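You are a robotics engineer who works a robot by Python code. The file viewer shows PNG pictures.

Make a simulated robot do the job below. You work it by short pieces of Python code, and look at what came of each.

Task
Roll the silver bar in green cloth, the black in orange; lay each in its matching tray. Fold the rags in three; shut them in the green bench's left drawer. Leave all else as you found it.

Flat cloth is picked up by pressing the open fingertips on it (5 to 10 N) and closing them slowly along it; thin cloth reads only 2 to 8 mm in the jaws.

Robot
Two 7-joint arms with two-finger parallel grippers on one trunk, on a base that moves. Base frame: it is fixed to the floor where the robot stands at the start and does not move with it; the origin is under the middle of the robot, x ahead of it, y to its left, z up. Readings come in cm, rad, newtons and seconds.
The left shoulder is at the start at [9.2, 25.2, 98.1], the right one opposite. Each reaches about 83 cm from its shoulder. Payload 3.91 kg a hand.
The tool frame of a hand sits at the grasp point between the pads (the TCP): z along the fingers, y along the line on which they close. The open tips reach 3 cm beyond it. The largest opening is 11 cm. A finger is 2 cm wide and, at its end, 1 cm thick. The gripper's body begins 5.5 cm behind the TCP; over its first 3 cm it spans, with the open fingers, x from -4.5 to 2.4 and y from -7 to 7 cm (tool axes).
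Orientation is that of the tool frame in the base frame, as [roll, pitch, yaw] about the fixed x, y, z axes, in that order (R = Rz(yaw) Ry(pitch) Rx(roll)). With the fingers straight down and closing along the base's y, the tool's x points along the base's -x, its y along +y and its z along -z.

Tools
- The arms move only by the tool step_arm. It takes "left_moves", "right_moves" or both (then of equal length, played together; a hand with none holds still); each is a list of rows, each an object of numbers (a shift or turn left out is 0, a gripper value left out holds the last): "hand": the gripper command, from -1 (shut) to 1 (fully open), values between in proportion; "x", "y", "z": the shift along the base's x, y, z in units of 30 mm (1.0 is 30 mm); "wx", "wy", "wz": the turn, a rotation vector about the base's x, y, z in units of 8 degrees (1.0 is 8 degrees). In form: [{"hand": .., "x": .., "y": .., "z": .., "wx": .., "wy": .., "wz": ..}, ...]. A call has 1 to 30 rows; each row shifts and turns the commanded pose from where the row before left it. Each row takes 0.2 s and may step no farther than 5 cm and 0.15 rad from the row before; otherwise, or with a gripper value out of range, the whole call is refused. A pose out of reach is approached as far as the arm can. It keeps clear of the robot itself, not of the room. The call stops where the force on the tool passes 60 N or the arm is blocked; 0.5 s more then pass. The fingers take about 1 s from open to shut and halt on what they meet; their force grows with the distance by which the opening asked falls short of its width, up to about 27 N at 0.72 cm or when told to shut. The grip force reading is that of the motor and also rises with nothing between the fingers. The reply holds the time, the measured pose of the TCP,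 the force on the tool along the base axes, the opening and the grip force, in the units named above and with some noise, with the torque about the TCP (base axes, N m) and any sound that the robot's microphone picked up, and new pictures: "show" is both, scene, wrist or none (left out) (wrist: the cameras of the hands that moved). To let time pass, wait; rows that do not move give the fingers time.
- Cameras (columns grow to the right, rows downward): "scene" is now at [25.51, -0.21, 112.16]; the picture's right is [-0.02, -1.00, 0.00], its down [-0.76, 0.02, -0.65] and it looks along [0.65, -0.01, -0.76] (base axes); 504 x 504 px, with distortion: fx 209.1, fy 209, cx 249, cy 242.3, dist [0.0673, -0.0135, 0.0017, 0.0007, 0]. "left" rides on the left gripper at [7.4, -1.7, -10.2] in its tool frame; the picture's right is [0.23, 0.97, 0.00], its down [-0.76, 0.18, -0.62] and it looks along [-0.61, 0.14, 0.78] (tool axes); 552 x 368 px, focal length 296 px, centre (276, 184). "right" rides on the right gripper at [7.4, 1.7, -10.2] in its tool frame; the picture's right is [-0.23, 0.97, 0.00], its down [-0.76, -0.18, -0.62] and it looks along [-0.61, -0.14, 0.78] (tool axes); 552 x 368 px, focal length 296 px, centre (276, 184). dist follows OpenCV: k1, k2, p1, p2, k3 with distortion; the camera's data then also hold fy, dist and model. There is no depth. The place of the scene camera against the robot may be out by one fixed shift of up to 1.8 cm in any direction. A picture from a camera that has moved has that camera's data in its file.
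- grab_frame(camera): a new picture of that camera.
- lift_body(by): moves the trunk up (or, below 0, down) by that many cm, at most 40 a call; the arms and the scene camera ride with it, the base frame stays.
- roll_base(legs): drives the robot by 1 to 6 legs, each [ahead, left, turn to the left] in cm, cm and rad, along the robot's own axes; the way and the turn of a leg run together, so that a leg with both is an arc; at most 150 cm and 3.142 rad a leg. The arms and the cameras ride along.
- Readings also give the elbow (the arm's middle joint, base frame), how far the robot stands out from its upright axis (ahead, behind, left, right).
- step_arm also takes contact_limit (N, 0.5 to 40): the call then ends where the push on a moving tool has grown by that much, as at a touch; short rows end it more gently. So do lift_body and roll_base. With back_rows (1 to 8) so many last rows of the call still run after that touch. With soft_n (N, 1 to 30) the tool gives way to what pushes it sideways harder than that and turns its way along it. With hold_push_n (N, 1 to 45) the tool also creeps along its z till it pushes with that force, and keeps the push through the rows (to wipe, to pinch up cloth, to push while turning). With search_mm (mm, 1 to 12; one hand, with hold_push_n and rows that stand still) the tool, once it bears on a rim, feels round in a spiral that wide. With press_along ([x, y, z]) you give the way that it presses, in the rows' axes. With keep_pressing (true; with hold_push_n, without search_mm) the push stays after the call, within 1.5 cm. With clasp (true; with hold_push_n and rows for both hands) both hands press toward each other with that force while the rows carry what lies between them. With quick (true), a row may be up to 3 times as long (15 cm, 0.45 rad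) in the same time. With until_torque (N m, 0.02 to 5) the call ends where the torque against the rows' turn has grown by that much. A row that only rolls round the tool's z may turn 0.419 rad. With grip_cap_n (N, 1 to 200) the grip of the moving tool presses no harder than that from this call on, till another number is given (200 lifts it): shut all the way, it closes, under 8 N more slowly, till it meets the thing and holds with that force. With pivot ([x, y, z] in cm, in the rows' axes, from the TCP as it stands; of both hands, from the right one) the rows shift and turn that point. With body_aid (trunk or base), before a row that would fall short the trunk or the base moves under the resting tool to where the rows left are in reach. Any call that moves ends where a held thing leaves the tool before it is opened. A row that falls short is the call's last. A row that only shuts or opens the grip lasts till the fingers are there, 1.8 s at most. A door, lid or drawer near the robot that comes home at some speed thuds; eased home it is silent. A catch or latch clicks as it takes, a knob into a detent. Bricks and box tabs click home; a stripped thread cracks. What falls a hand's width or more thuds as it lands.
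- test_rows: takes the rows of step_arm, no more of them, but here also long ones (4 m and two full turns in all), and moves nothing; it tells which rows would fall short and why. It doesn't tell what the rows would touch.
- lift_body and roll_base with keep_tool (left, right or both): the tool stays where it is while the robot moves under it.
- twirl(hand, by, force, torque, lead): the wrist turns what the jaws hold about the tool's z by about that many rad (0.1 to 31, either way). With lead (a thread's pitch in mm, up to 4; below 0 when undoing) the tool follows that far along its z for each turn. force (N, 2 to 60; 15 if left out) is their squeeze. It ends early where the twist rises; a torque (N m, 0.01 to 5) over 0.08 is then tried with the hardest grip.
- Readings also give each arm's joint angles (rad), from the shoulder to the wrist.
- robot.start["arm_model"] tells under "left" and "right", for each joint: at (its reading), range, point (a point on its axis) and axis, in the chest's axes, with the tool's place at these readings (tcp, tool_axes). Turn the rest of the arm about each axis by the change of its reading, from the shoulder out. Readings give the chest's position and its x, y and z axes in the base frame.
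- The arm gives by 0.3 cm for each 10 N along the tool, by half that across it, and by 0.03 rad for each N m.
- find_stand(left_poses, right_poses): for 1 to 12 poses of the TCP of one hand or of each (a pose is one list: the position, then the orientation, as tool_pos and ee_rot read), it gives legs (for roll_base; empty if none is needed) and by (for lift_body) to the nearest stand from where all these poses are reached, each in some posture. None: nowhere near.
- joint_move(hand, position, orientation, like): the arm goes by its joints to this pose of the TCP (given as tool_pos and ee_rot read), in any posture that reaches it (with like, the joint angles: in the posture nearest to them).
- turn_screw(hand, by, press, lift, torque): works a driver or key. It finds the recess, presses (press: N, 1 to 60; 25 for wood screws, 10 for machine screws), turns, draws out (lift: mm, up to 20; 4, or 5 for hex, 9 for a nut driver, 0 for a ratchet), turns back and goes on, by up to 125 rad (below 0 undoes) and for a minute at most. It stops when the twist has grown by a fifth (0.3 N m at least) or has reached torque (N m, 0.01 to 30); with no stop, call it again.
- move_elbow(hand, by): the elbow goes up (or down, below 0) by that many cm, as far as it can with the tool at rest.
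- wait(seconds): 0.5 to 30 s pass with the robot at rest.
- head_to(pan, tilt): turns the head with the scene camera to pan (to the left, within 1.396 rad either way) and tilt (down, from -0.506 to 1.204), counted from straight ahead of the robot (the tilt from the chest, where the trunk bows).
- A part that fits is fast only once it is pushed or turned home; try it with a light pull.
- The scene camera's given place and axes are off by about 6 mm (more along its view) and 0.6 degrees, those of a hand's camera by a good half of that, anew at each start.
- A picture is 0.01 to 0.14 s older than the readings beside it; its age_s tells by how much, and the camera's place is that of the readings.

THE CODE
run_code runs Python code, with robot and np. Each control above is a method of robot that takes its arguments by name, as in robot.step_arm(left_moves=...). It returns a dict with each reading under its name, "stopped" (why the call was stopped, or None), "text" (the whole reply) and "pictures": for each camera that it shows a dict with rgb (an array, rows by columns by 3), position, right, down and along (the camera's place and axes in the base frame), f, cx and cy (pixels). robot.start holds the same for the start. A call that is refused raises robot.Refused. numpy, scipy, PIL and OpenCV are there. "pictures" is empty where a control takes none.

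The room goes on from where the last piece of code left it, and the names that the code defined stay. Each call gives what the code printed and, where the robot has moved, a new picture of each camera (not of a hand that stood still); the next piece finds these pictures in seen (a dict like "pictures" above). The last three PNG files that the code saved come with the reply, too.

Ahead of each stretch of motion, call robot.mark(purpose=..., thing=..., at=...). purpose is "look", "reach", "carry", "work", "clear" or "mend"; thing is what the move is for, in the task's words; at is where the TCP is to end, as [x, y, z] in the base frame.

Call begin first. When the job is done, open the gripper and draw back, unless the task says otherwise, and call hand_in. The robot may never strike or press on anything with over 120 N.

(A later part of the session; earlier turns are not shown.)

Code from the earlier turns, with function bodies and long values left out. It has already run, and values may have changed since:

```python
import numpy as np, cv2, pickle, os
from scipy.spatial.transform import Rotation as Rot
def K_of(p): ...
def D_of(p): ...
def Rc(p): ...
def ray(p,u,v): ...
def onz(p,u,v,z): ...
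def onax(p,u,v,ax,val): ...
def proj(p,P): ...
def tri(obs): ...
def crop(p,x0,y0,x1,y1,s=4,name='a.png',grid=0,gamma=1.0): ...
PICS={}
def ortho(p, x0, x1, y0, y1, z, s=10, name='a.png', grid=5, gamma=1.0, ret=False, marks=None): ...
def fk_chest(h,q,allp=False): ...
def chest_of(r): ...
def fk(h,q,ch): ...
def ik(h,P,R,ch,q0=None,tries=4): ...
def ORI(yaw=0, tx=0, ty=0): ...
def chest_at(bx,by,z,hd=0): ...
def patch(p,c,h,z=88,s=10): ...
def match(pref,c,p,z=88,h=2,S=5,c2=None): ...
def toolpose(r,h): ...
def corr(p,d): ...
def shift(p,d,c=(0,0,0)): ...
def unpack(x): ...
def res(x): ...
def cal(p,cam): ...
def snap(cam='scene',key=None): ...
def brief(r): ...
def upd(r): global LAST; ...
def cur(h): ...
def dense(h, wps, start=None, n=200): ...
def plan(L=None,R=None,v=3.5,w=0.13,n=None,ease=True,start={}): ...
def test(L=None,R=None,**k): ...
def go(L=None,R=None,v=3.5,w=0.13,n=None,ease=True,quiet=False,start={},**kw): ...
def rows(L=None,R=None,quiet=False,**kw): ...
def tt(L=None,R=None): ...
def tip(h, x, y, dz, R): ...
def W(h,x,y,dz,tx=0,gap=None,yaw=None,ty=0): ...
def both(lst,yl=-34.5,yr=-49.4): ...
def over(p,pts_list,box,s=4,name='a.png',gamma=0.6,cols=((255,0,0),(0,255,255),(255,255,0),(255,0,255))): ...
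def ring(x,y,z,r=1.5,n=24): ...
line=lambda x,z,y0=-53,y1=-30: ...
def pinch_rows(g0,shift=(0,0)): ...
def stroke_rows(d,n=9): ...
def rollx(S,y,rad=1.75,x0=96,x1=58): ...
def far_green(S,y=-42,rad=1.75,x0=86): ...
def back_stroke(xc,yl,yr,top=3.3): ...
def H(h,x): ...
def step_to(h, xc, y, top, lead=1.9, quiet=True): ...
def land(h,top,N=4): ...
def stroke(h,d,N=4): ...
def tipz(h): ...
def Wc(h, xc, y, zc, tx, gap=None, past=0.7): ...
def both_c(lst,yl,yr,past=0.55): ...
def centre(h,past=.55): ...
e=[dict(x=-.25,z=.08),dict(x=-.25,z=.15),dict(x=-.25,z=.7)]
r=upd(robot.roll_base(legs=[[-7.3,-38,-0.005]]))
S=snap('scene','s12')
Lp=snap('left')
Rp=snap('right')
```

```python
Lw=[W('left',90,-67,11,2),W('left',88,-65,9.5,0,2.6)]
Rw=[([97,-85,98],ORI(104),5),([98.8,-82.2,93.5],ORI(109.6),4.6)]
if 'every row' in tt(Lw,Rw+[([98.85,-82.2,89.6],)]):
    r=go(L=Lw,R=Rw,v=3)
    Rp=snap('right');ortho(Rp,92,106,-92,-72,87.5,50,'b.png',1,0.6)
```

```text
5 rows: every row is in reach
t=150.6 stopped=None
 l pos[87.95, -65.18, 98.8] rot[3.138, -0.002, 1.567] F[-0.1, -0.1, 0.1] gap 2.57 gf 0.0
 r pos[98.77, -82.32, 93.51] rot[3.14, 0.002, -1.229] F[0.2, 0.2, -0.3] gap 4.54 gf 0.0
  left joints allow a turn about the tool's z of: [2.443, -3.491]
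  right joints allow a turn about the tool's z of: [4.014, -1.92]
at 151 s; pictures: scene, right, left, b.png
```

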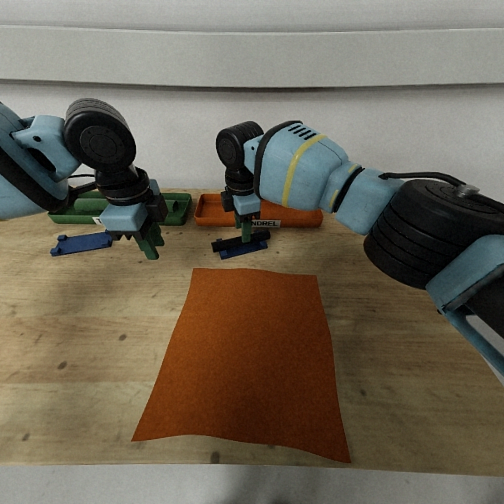

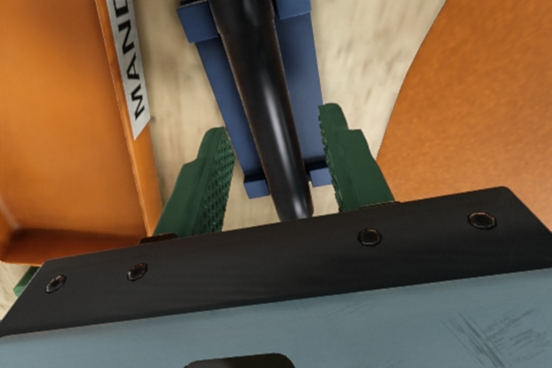

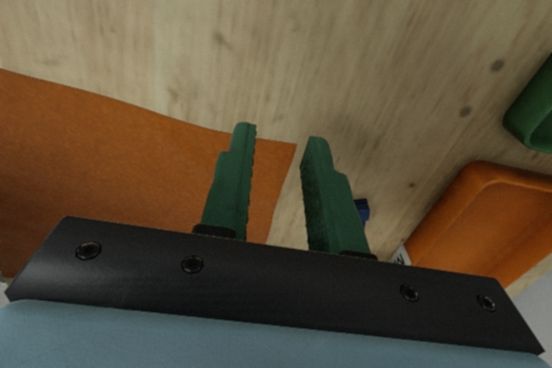

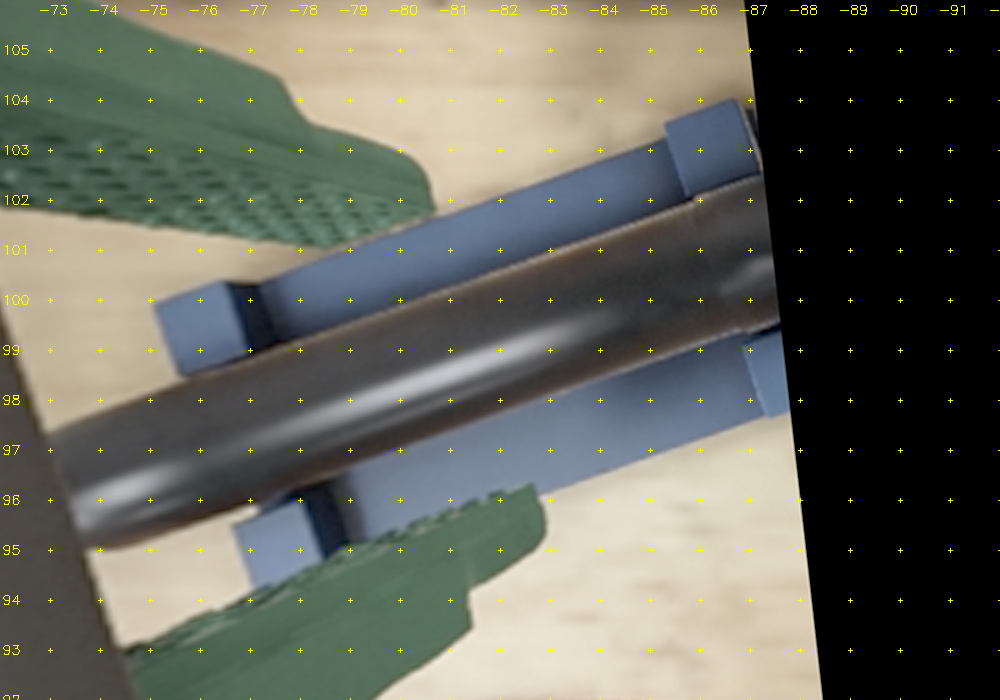

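```python
r=go(R=[([99.1,-82.1,90.05],ORI(109))],v=2,quiet=True)
r=rows(R=[dict(gap=0)])
if r['right_finger_gap']>2:
    robot.mark(purpose="carry",thing="black bar",at=[78.7,-84.5,89.3])
    r=go(R=[([99.0,-82.1,93.3],),([90,-83.2,95.5],ORI(98)),([79,-84.5,92.5],ORI(86.8)),([78.7,-84.5,90],ORI(86.3))],v=2.8)
    r=rows(R=[dict(z=-0.25)]*6,contact_limit=3)
```

```text
t=152.4 stopped=None
 l pos[87.95, -65.18, 98.81] rot[3.138, -0.002, 1.567] F[-0.3, -0.1, 0.2] gap 2.57 gf 0.0
 r pos[99.03, -82.04, 90.05] rot[-3.136, 0.0, -1.238] F[0.1, 0.2, 0.1] gap 2.78 gf 27.6
  right joints allow a turn about the tool's z of: [4.014, -1.92]
t=155.1 stopped=None
 l pos[88.0, -65.17, 98.83] rot[3.138, -0.002, 1.567] F[0.2, 0.0, -0.1] gap 2.57 gf 0.1
 r pos[78.76, -84.54, 90.02] rot[3.136, -0.005, -1.637] F[0.5, 0.1, -7.4] gap 2.78 gf 26.5
  right joints allow a turn about the tool's z of: [2.967, -2.967]
t=156.5 stopped=stopped in row 5 (right hand): the force on the tool changed by as much as was asked; the commanded pose now lies on the row's line, as far along as the tool got
 l pos[87.98, -65.17, 98.79] rot[3.138, -0.002, 1.567] F[-0.1, -0.1, -0.1] gap 2.57 gf 0.0
 r pos[78.78, -84.51, 89.31] rot[3.135, -0.003, -1.635] F[0.2, 0.3, -5.9] gap 2.78 gf 26.9
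  right joints allow a turn about the tool's z of: [2.967, -2.967]
at 156 s; pictures: scene, right
```

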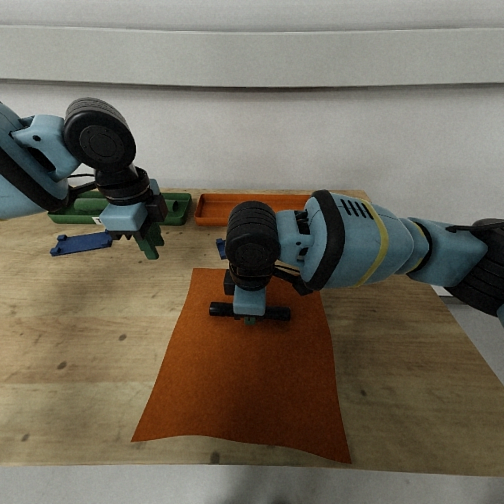

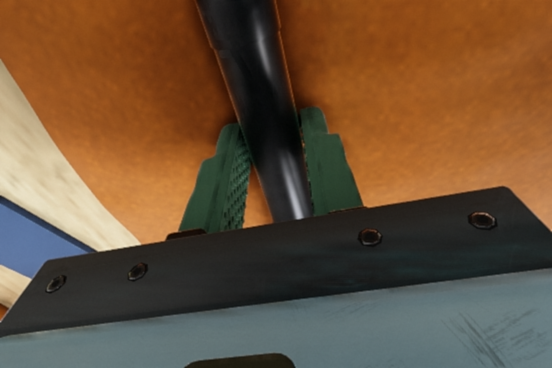

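```python
r=rows(R=[dict(z=-0.12),{},dict(gap=3.3),dict(gap=4.2),{}])
FR=dict(o=np.array([78.7,-84.5]),a=-3.7)
def G(lx,ly):
    a=np.radians(FR['a']);return FR['o']+np.array([[np.cos(a),-np.sin(a)],[np.sin(a),np.cos(a)]])@np.array([lx,ly])
def Linv(x,y):
    a=np.radians(FR['a']);return np.array([[np.cos(a),np.sin(a)],[-np.sin(a),np.cos(a)]])@(np.array([x,y])-FR['o'])
def V(h,lx,ly,dz,tx=0,gap=None,yaw=None,ty=0):
    R=Rot.from_rotvec([0,0,np.radians(FR['a'])]).as_matrix()@ORI((-90 if h=='left' else 90) if yaw is None else yaw,tx,ty)
    g=G(lx,ly);return (tip(h,g[0],g[1],dz,R),R,gap)
def lrows(rs):
    a=np.radians(FR['a']);o=[]
    for ro in rs:
        ro=dict(ro);x,y=ro.get('x',0),ro.get('y',0);ro['x']=x*np.cos(a)-y*np.sin(a);ro['y']=x*np.sin(a)+y*np.cos(a);o.append(ro)
    return o
robot.mark(purpose="reach",thing="orange cloth",at=[87.4,-94.1,88.8])
Lw=[V('left',9,14,7,0,2.6),V('left',9.5,9.5,3.5),V('left',9.5,9,.6)]
Rw=[V('right',0,-.5,4.6,0,4.2),V('right',8,-8.2,4,0,2.6),V('right',9.25,-9,.6)]
if 'every row' in tt(Lw,Rw):
    r=go(L=Lw,R=Rw,v=2.8)
    Lp=snap('left');Rp=snap('right');S=snap('scene')
    ortho(Lp,76,96,-84,-68,86.25,40,'a.png',1,0.7);ortho(Rp,76,96,-102,-86,85.85,40,'b.png',1,0.7);ortho(S,70,92,-102,-68,87.5,30,'c.png',1,0.7)
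```

```text
t=157.8 stopped=None
 l pos[87.96, -65.17, 98.79] rot[3.138, -0.002, 1.569] F[0.0, 0.2, -0.2] gap 2.57 gf 0.0
 r pos[78.71, -84.45, 89.18] rot[3.136, -0.002, -1.636] F[0.2, 0.3, -0.2] gap 4.21 gf 0.1
  right joints allow a turn about the tool's z of: [2.967, -2.967]
6 rows: every row is in reach
t=160.3 stopped=None
 l pos[88.76, -76.16, 89.92] rot[-3.14, -0.002, 1.51] F[0.2, 0.2, -0.1] gap 2.57 gf 0.0
 r pos[87.38, -94.17, 89.51] rot[-3.14, 0.004, -1.635] F[0.1, 0.3, -0.2] gap 2.62 gf 0.1
  left joints allow a turn about the tool's z of: [2.443, -3.491]
  right joints allow a turn about the tool's z of: [3.316, -2.618]
at 160 s; pictures: scene, right, left, a.png, b.png, c.png
```

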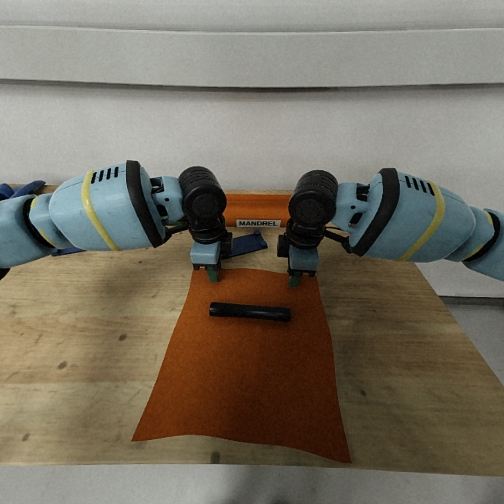

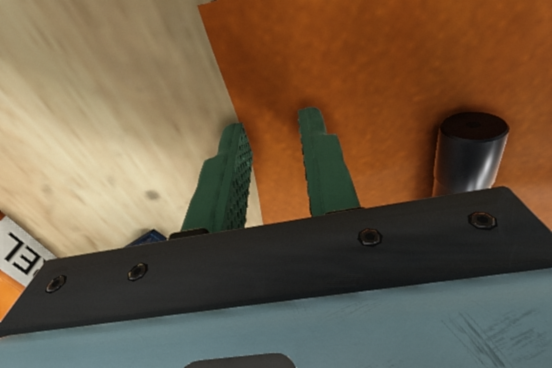

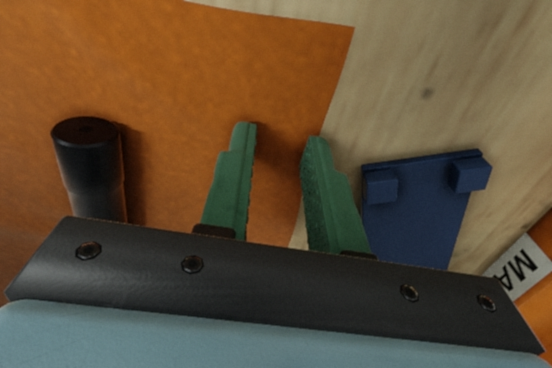

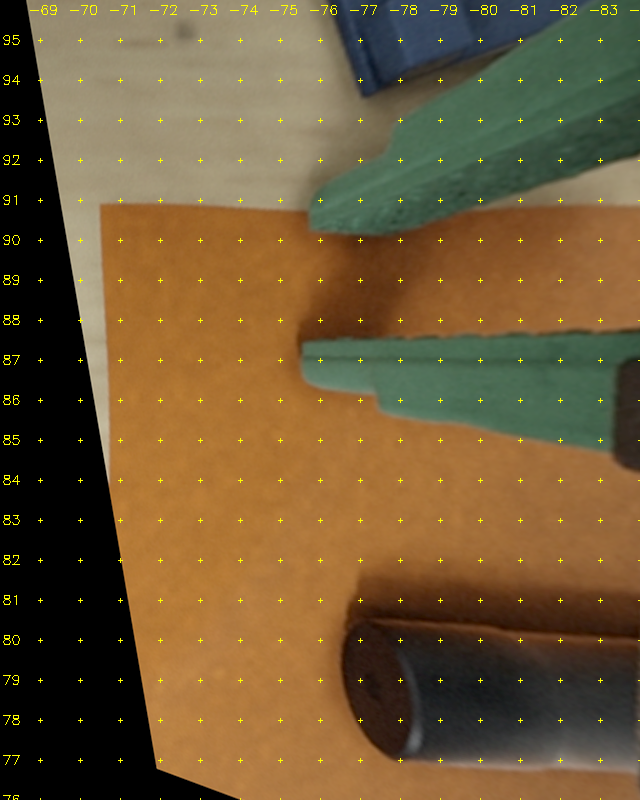

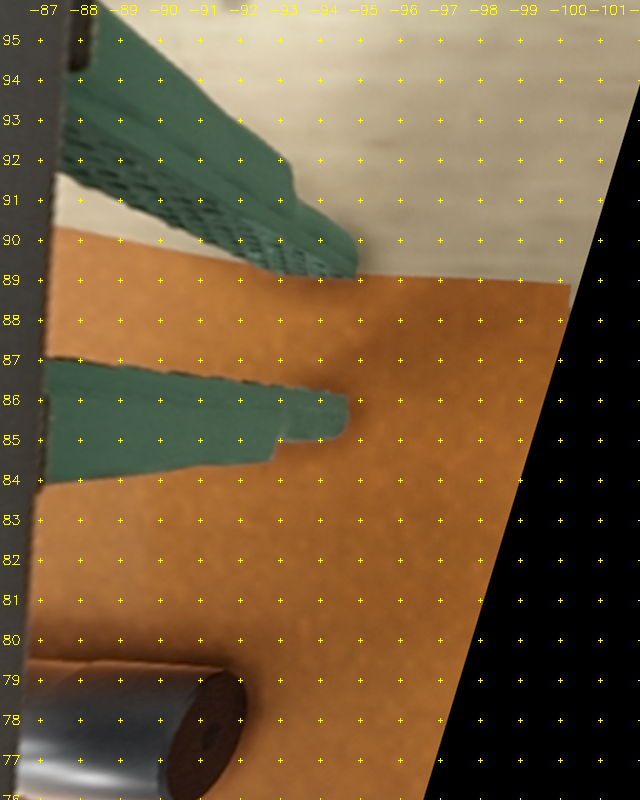

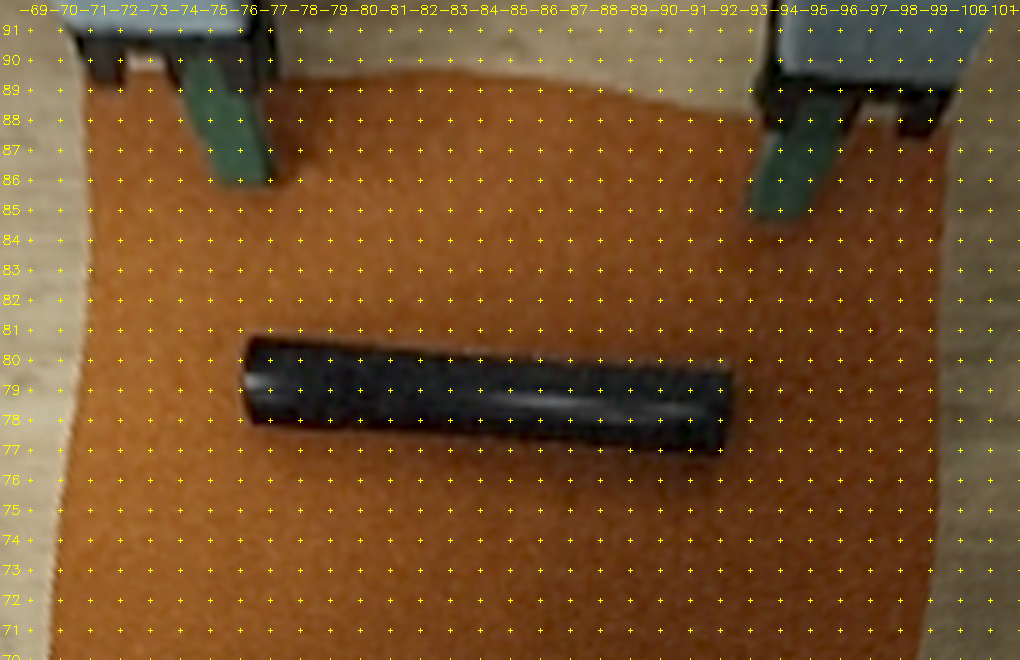

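```python
robot.mark(purpose="work",thing="orange cloth",at=[86.3,-94.1,88.8])
pr=lrows([dict(z=-.4),{}]+pinch_rows(2.6,(-1.1,0)))
r=rows(L=pr,R=pr,hold_push_n=6)
Lp=snap('left');Rp=snap('right')
crop(Lp,160,0,440,250,3,'a.png',20,0.6);crop(Rp,130,0,410,250,3,'b.png',20,0.6)
```

```text
t=162.4 stopped=None
 l pos[87.75, -76.1, 89.31] rot[3.14, 0.002, 1.508] F[1.4, -0.3, 5.2] gap 0.19 gf 26.7
 r pos[86.29, -94.01, 88.81] rot[-3.138, 0.004, -1.632] F[1.1, 0.5, 6.7] gap 0.19 gf 26.4
  left joints allow a turn about the tool's z of: [2.618, -3.491]
  right joints allow a turn about the tool's z of: [3.316, -2.793]
at 162 s; pictures: scene, right, left, a.png, b.png
```

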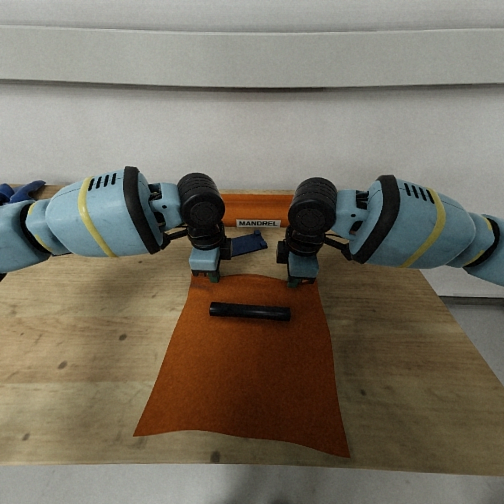

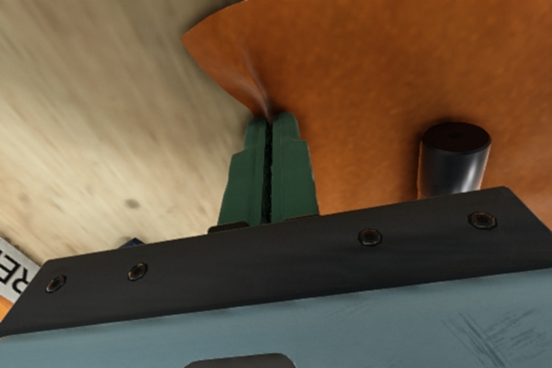

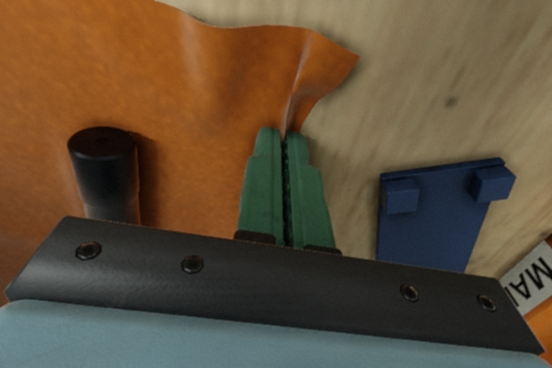

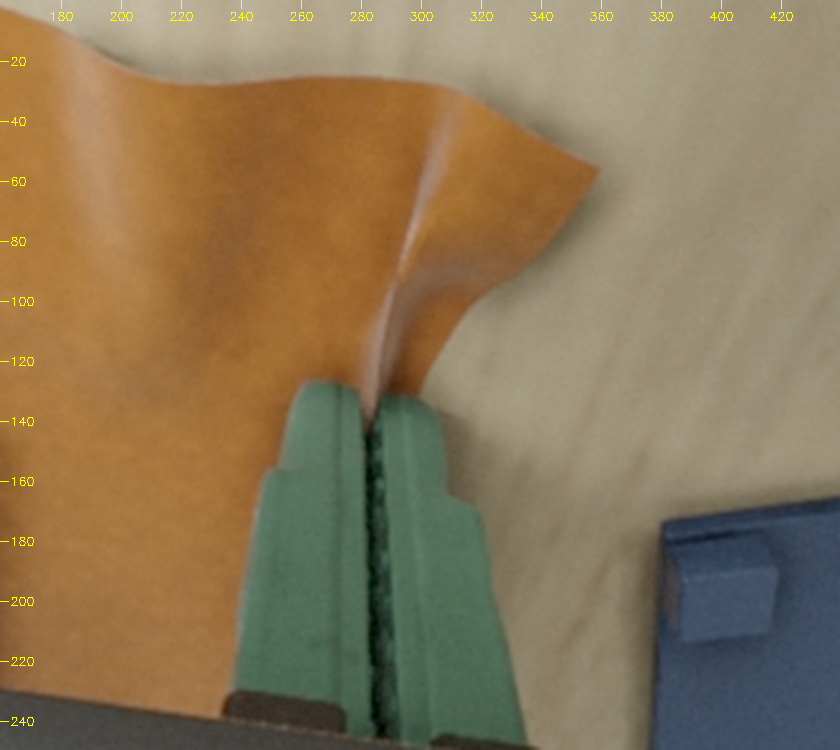

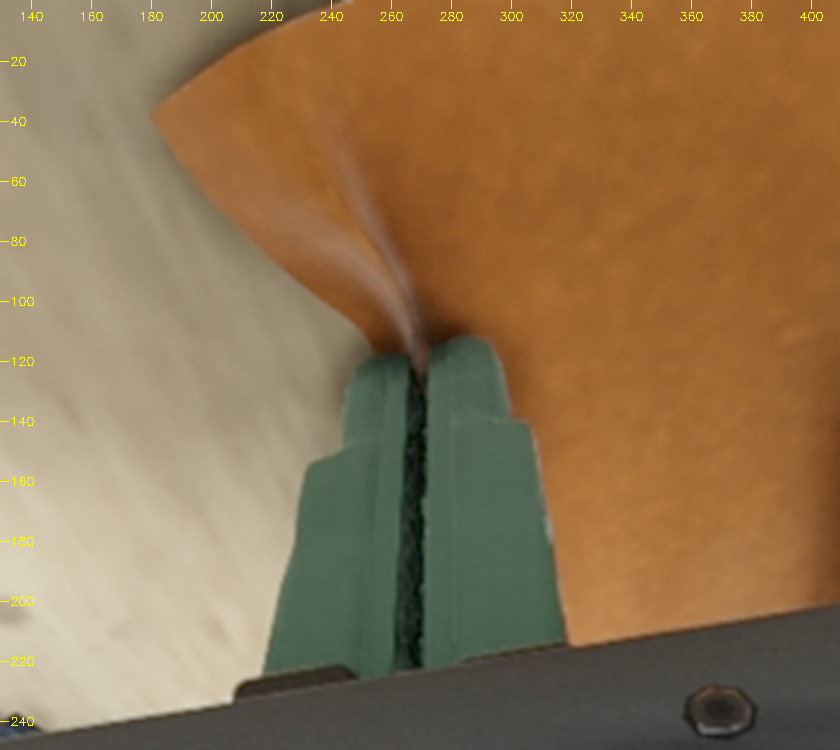

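```python
def bothV(lst,yl,yr): return dict(L=[V('left',a[0],yl,*a[1:]) for a in lst],R=[V('right',a[0],yr,*a[1:]) for a in lst])
robot.mark(purpose="work",thing="orange cloth",at=[74.5,-93.3,89.5])
B=bothV([(8,1.5,0),(6.0,5.2,3),(1.45,7.2,10),(-2.6,5.8,16),(-4.3,3.1,18)],9.05,-9.05)
if 'every row' in tt(**B):
    r=go(**B,v=1.8,w=.1)
    S=snap('scene');ortho(S,66,88,-102,-68,87.5,30,'c.png',1,0.7)
```

```text
5 rows: every row is in reach
t=165.5 stopped=None
 l pos[73.95, -75.07, 91.96] rot[2.831, -0.003, 1.503] F[0.1, -0.1, 0.1] gap 0.19 gf 26.7
 r pos[72.83, -93.25, 91.49] rot[-2.833, 0.002, -1.641] F[0.1, 0.4, -0.5] gap 0.19 gf 26.9
  left joints allow a turn about the tool's z of: [3.316, -2.967]
  right joints allow a turn about the tool's z of: [2.793, -3.665]
at 166 s; pictures: scene, right, left, c.png
```

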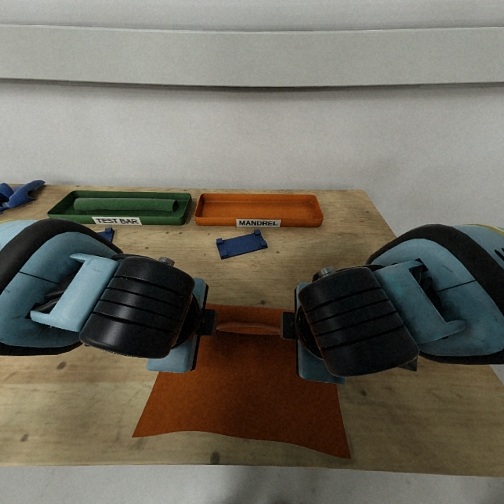

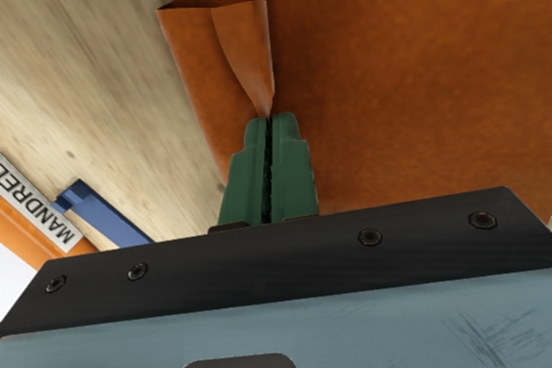

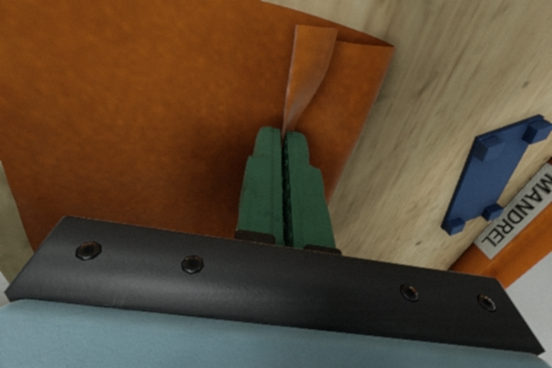

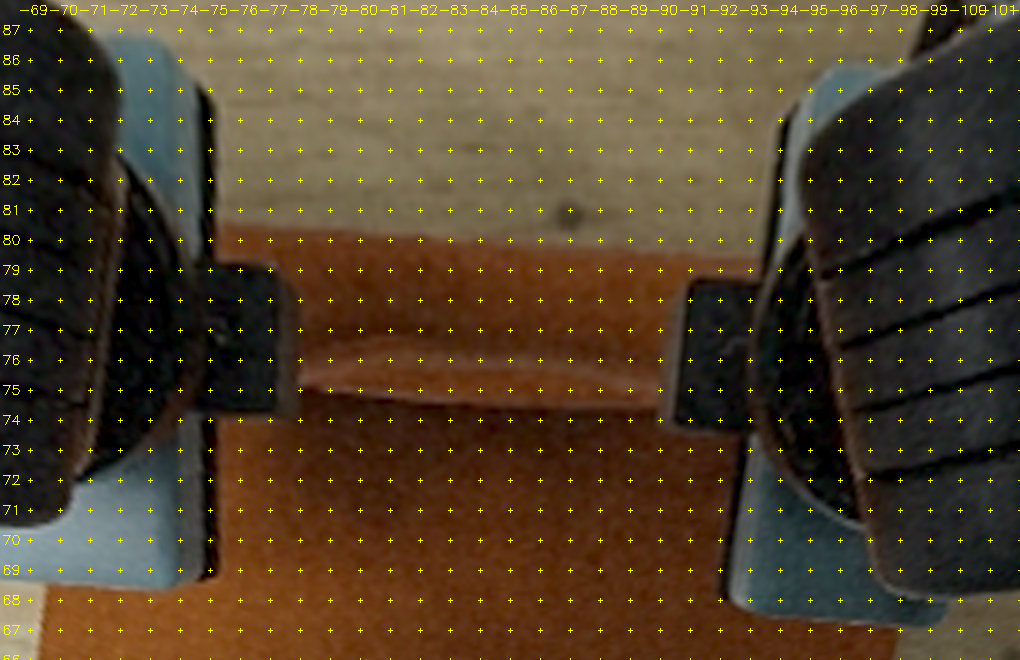

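```python
r=go(**bothV([(-4.0,1.7,14),(-3.4,0.7,12)],9.05,-9.05),v=1.3,w=.1,quiet=True)
op=lrows([dict(gap=1.3,x=-.5,z=.05),dict(gap=2.4,x=-.55,z=.1),{}])
r=rows(L=op,R=op,quiet=True)
robot.mark(purpose="work",thing="black bar in orange cloth",at=[73.5,-90,91.7])
Lw=[V('left',-4.5,9,3.6,10,2.4),V('left',-2,7.4,5.2,5,1.8),V('left',1.25,5.9,3.9,0,1.3)]
Rw=[V('right',-4.5,-9,3.6,10,2.4),V('right',-2,-7.4,5.2,5,1.8),V('right',1.25,-5.9,3.9,0,1.3)]
if 'every row' in tt(Lw,Rw):
    r=go(L=Lw,R=Rw,v=1.8,w=.1)
    S=snap('scene');ortho(S,66,88,-102,-68,87.5,30,'c.png',1,0.7)
```

```text
3 rows: every row is in reach
t=169.7 stopped=None
 l pos[80.35, -78.67, 93.2] rot[-3.133, -0.002, 1.506] F[-0.2, 0.4, -0.1] gap 1.43 gf 0.1
 r pos[79.51, -90.52, 92.71] rot[3.138, 0.004, -1.635] F[0.2, 0.3, -0.3] gap 1.38 gf 0.0
  left joints allow a turn about the tool's z of: [2.793, -3.142]
  right joints allow a turn about the tool's z of: [2.967, -2.967]
at 170 s; pictures: scene, right, left, c.png
```

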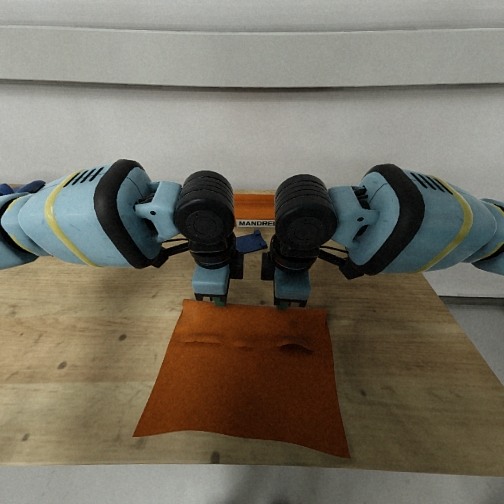

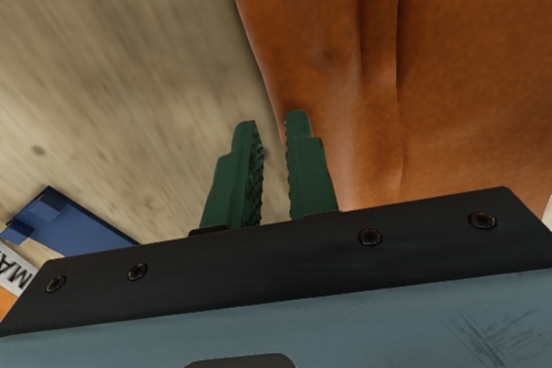

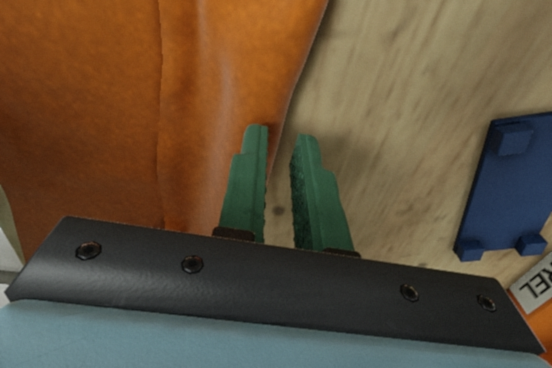

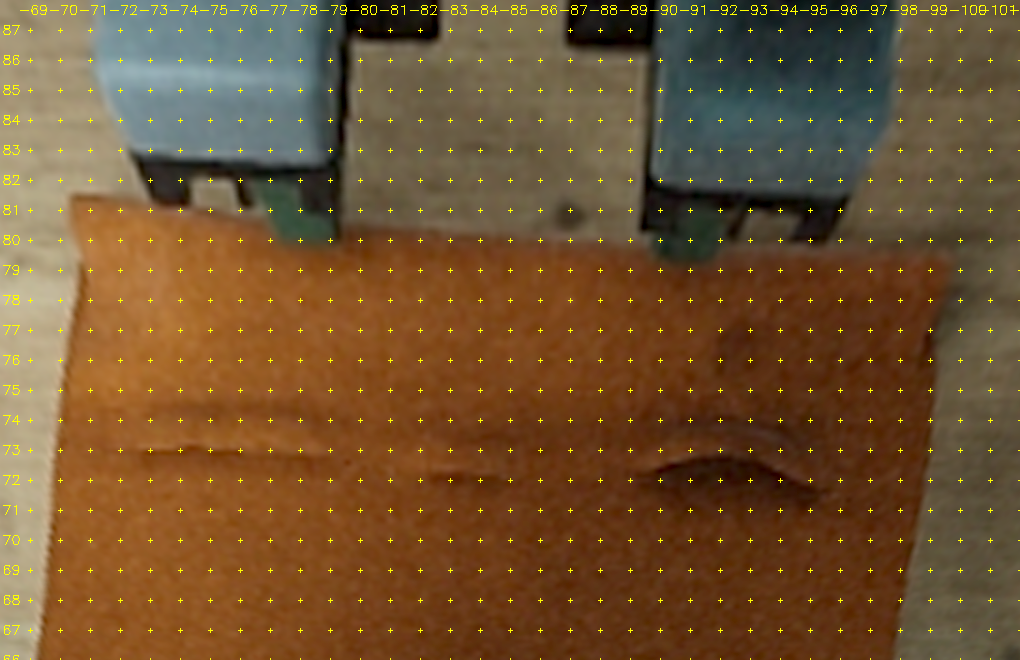

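```python
st_=lrows([dict(z=-.6),dict(z=-.3),{},{},{}]+stroke_rows(-5.9,10))
r=rows(L=st_,R=st_,hold_push_n=4,keep_pressing=True);print(tipz('left'),tipz('right'))
S=snap('scene');ortho(S,62,86,-102,-68,87.5,30,'c.png',1,0.7)
```

```text
t=173.0 stopped=None
 l pos[74.5, -78.22, 92.15] rot[3.142, -0.002, 1.508] F[0.8, -0.1, 4.9] gap 1.24 gf 0.9
 r pos[73.67, -90.09, 91.71] rot[-3.138, 0.002, -1.635] F[0.6, 0.0, 4.7] gap 1.30 gf 0.2
  left joints allow a turn about the tool's z of: [2.967, -2.967]
  right joints allow a turn about the tool's z of: [2.793, -3.142]
2.8500000000000085 2.8599999999999994
at 173 s; pictures: scene, right, left, c.png
```

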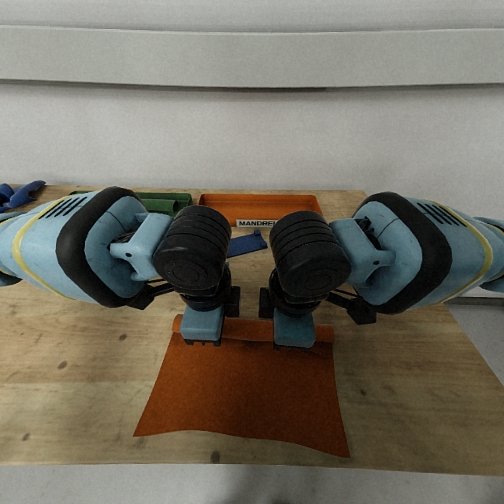

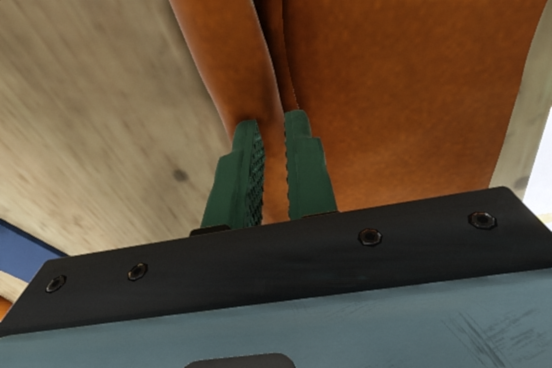

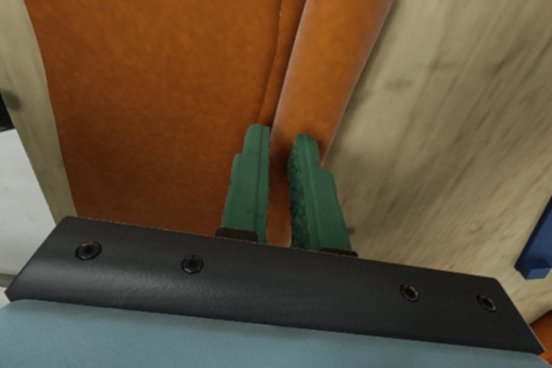

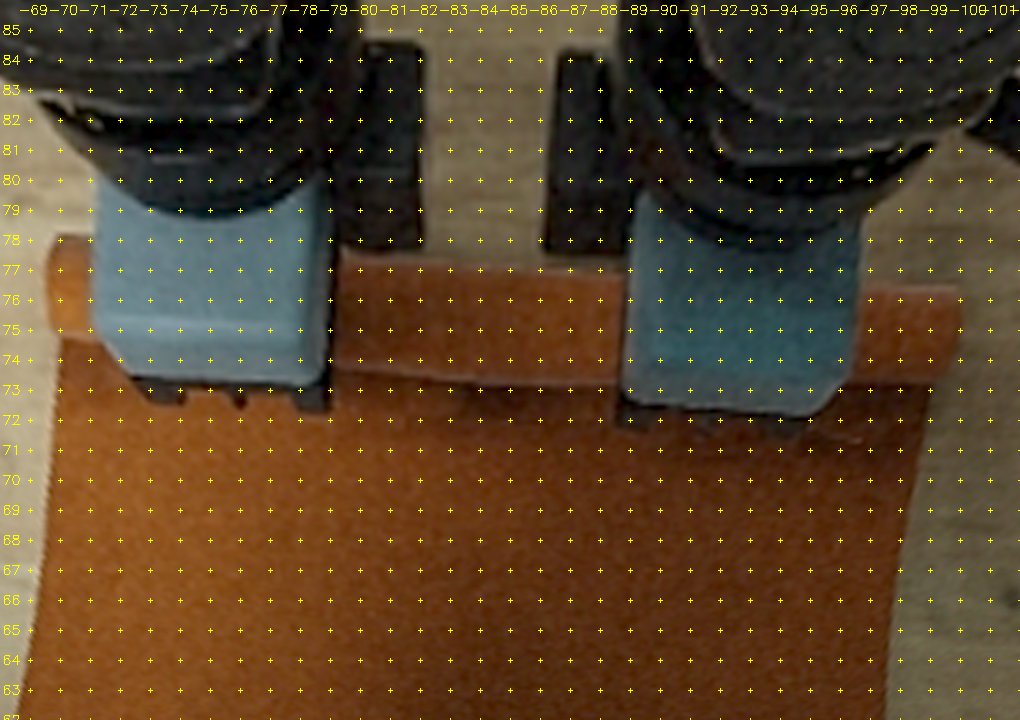

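```python
YY={'left':5.9,'right':-5.9}
def lx(h): return Linv(*cur(h)[0][:2])[0]
def step_toV(h,xc,top,lead=1.9):
    x0=lx(h);x1=xc+lead
    w_=[V(h,x1,YY[h],top+.7)] if abs(x1-x0)<1 else [V(h,x0+.1*(x1-x0),YY[h],top+.8),V(h,x1,YY[h],top+.7)]
    return go(**H(h,w_),v=1.6,quiet=True)
def strokeV(h,d,N=4): return rows(**H(h,lrows(stroke_rows(d,9))),hold_push_n=N,keep_pressing=True,quiet=True)
tt(L=[V('left',-16.2,5.9,2.9)]);tt(R=[V('right',-13.6,-5.9,2.9)])
xc=-3.25;top=2.87
robot.mark(purpose="work",thing="black bar in orange cloth",at=[*G(xc-4.5,-5.9),91.7])
step_toV('right',xc,top)
for a,b in(('right','left'),('left','right')):
    robot.mark(purpose="work",thing="black bar in orange cloth",at=[*G(xc-4.5,YY[a]),92])
    r=land(a,top);top=max(top,tipz(a))
    if r[a+'_wrist_force'][2]<2: brief(r);break
    step_toV(b,xc-3.05,top+.3)
    r=strokeV(a,-6.3);xc-=3.05;top=max(top,tipz(a))
    print(a,xc,G(xc,0),tipz(a),r[a+'_wrist_force'])
S=snap('scene');ortho(S,56,80,-102,-66,87.5,30,'c.png',1,0.7,marks=[G(xc,0)])
```

```text
3 rows: every row is in reach
2 rows: every row is in reach
right -6.3 [ 72.41 -84.09] 2.8700000000000045 [0.0, 0.2, 5.0]
left -9.35 [ 69.37 -83.9 ] 2.8599999999999994 [0.5, -0.5, 3.4]
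at 184 s; pictures: scene, right, left, c.png
```

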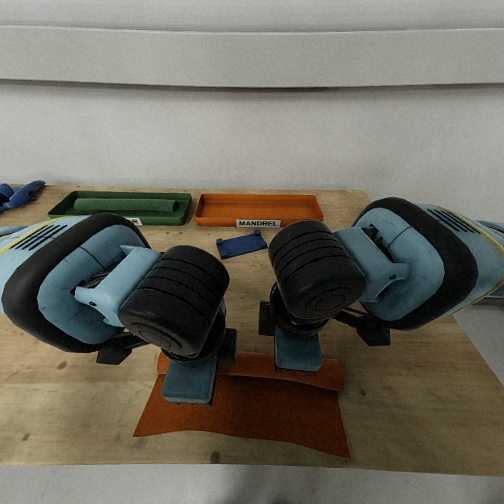

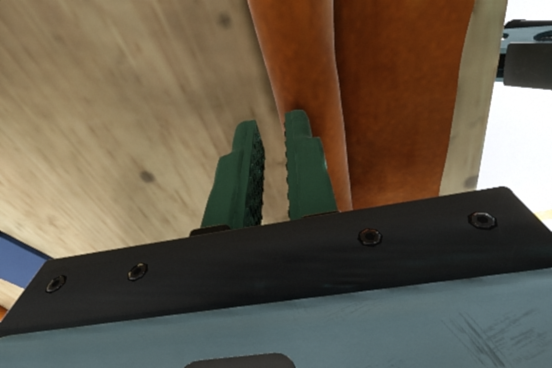

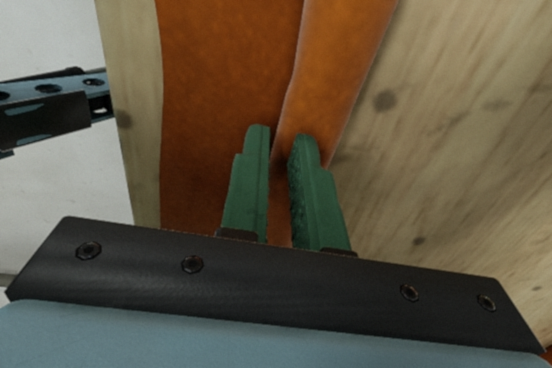

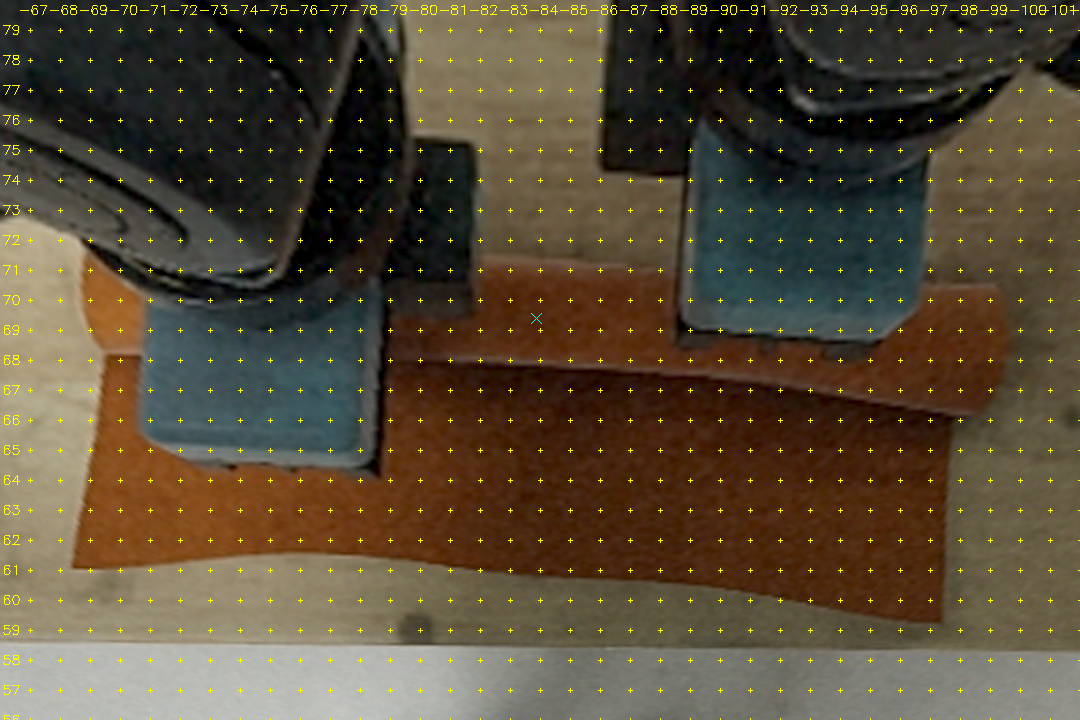

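```python
xc=-9.2
robot.mark(purpose="work",thing="black bar in orange cloth",at=[*G(xc-4.5,-5.9),91.8])
r=land('right',top);top=max(top,tipz('right'));ok=r['right_wrist_force'][2]>2
if ok:
    step_toV('left',xc-3.05,top+.3)
    r=strokeV('right',-6.2);xc-=3.0;top=max(top,tipz('right'));print(tipz('right'),r['right_wrist_force'])
    robot.mark(purpose="work",thing="black bar in orange cloth",at=[*G(xc-4,5.9),92.2])
    r=land('left',top);ok=r['left_wrist_force'][2]>2
    ok=ok and 'every row' in tt(L=[V('left',lx('left')-5.9,5.9,2.9)])
if ok:
    r=go(R=[V('right',-13.5,-5.9,4.1,-3,1.6),V('right',-14.2,-5.9,5.0,-16,5.0)],v=1.5,quiet=True)
    r=strokeV('left',-5.9);xc-=2.85;brief(r)
S=snap('scene');ortho(S,56,80,-102,-66,87.5,30,'c.png',1,0.7,marks=[G(xc,0)])
Rp=snap('right');ortho(Rp,54,74,-100,-82,87.4,45,'b.png',1,0.6,marks=[G(xc,-5.9)])
```

```text
2.950000000000003 [1.2, 0.3, 5.7]
2 rows: every row is in reach
t=192.9 stopped=None
 l pos[62.88, -77.63, 92.23] rot[3.14, 0.0, 1.506] F[0.0, 0.0, 5.7] gap 1.24 gf 0.0
 r pos[64.95, -89.54, 93.63] rot[2.859, -0.003, -1.637] F[0.4, 0.2, -0.2] gap 5.02 gf 0.1
  left joints allow a turn about the tool's z of: [3.491, -2.618]
at 194 s; pictures: scene, right, left, c.png, b.png
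```

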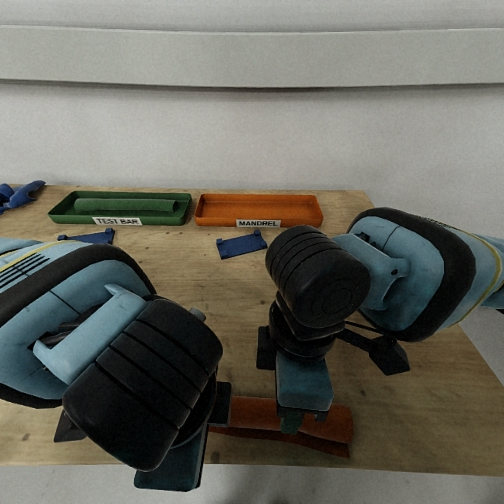

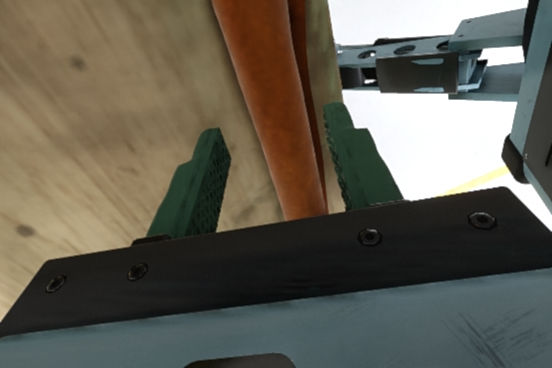

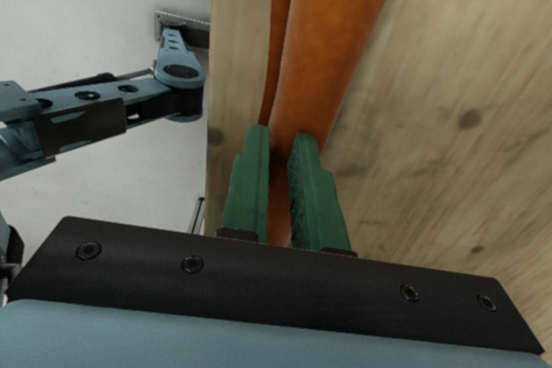

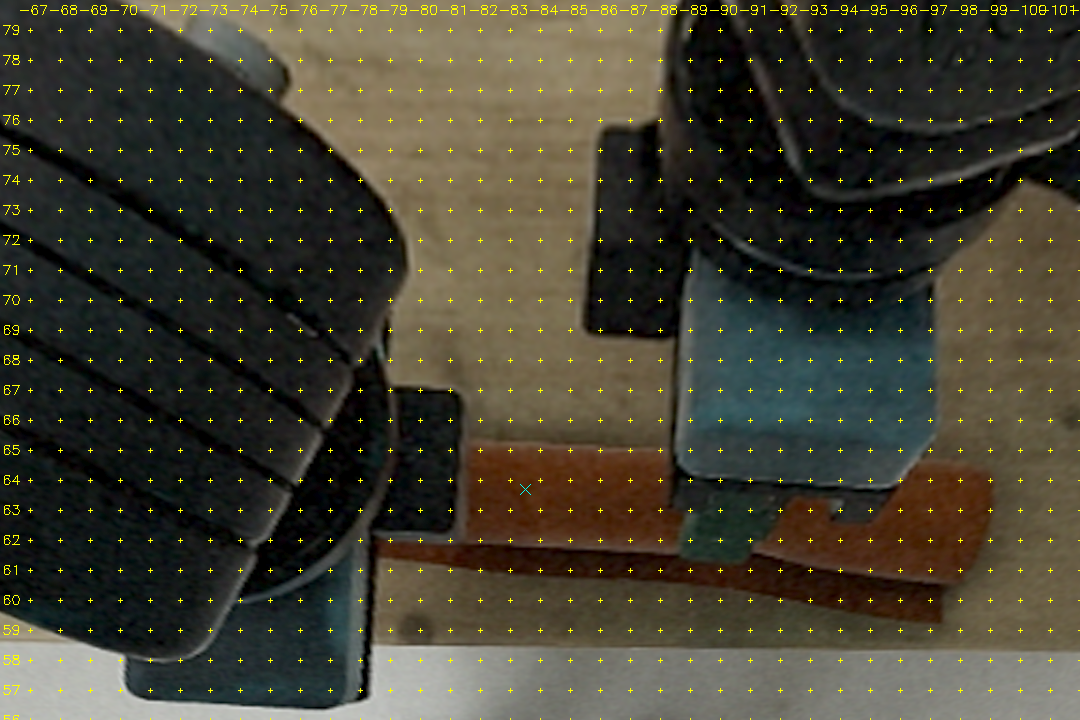

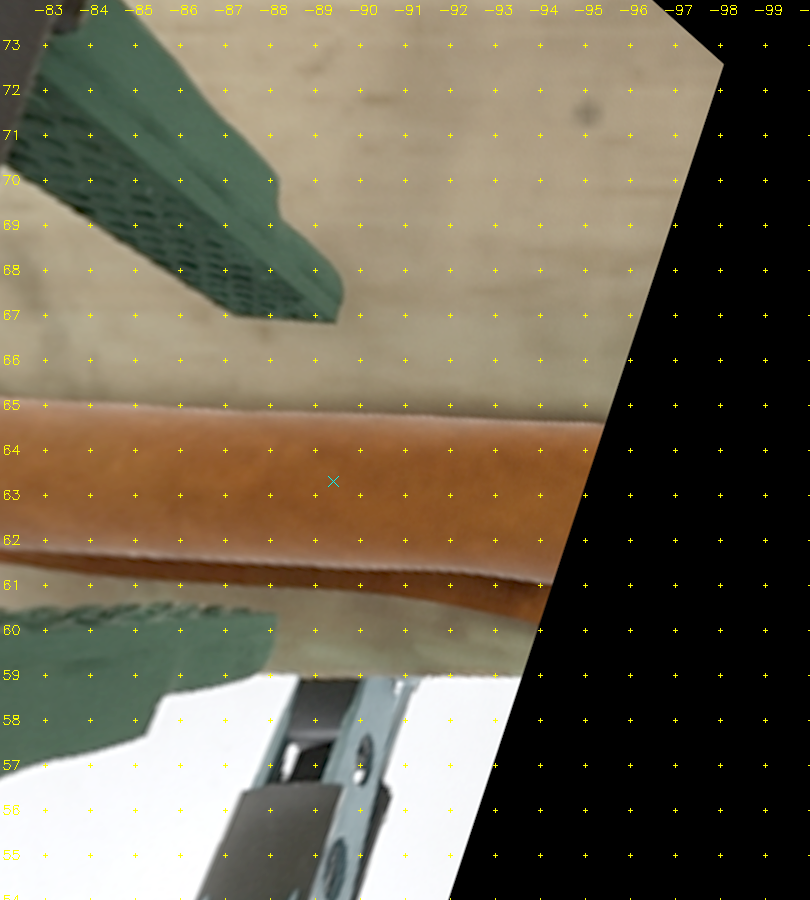

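```python
def Vc(h,xc,y,zc,tx,gap=None,past=0.55):
    a=np.radians(tx);return V(h,xc+past*np.sin(a),y,zc-past*np.cos(a),tx,gap)
xc=-15.25
robot.mark(purpose="reach",thing="black bar in orange cloth",at=[*G(xc+.7,-5.9),89.7])
r=go(R=[V('right',xc+.65,-5.9,4.0,-16,4.8),Vc('right',xc,-5.9,1.55,-16,4.6)],v=1.3,quiet=True)
r=rows(R=[dict(gap=0)]);
if r['right_finger_gap']>2.6:
    r=go(L=[V('left',lx('left')+.6,5.9,4.2,-3,1.6),V('left',xc+.95,5.9,5.0,-16,4.8),Vc('left',xc,5.9,1.55,-16,4.6)],v=1.4,quiet=True)
    r=rows(L=[dict(gap=0)])
S=snap('scene');ortho(S,56,80,-102,-66,87.5,30,'c.png',1,0.7)
```

```text
t=196.3 stopped=None
 l pos[62.86, -77.62, 92.24] rot[3.141, 0.0, 1.506] F[0.7, -0.4, 3.7] gap 1.24 gf 0.0
 r pos[63.74, -89.45, 89.74] rot[2.855, -0.002, -1.628] F[-1.8, 0.4, 0.2] gap 3.08 gf 27.2
  right joints allow a turn about the tool's z of: [2.618, -3.316]
t=199.2 stopped=None
 l pos[64.62, -77.63, 90.04] rot[-2.867, 0.003, 1.511] F[2.7, -0.3, -0.1] gap 3.08 gf 26.7
 r pos[63.76, -89.46, 89.74] rot[2.857, -0.002, -1.627] F[-2.2, 0.5, 0.1] gap 3.08 gf 26.9
  left joints allow a turn about the tool's z of: [3.142, -2.793]
at 199 s; pictures: scene, right, left, c.png
```

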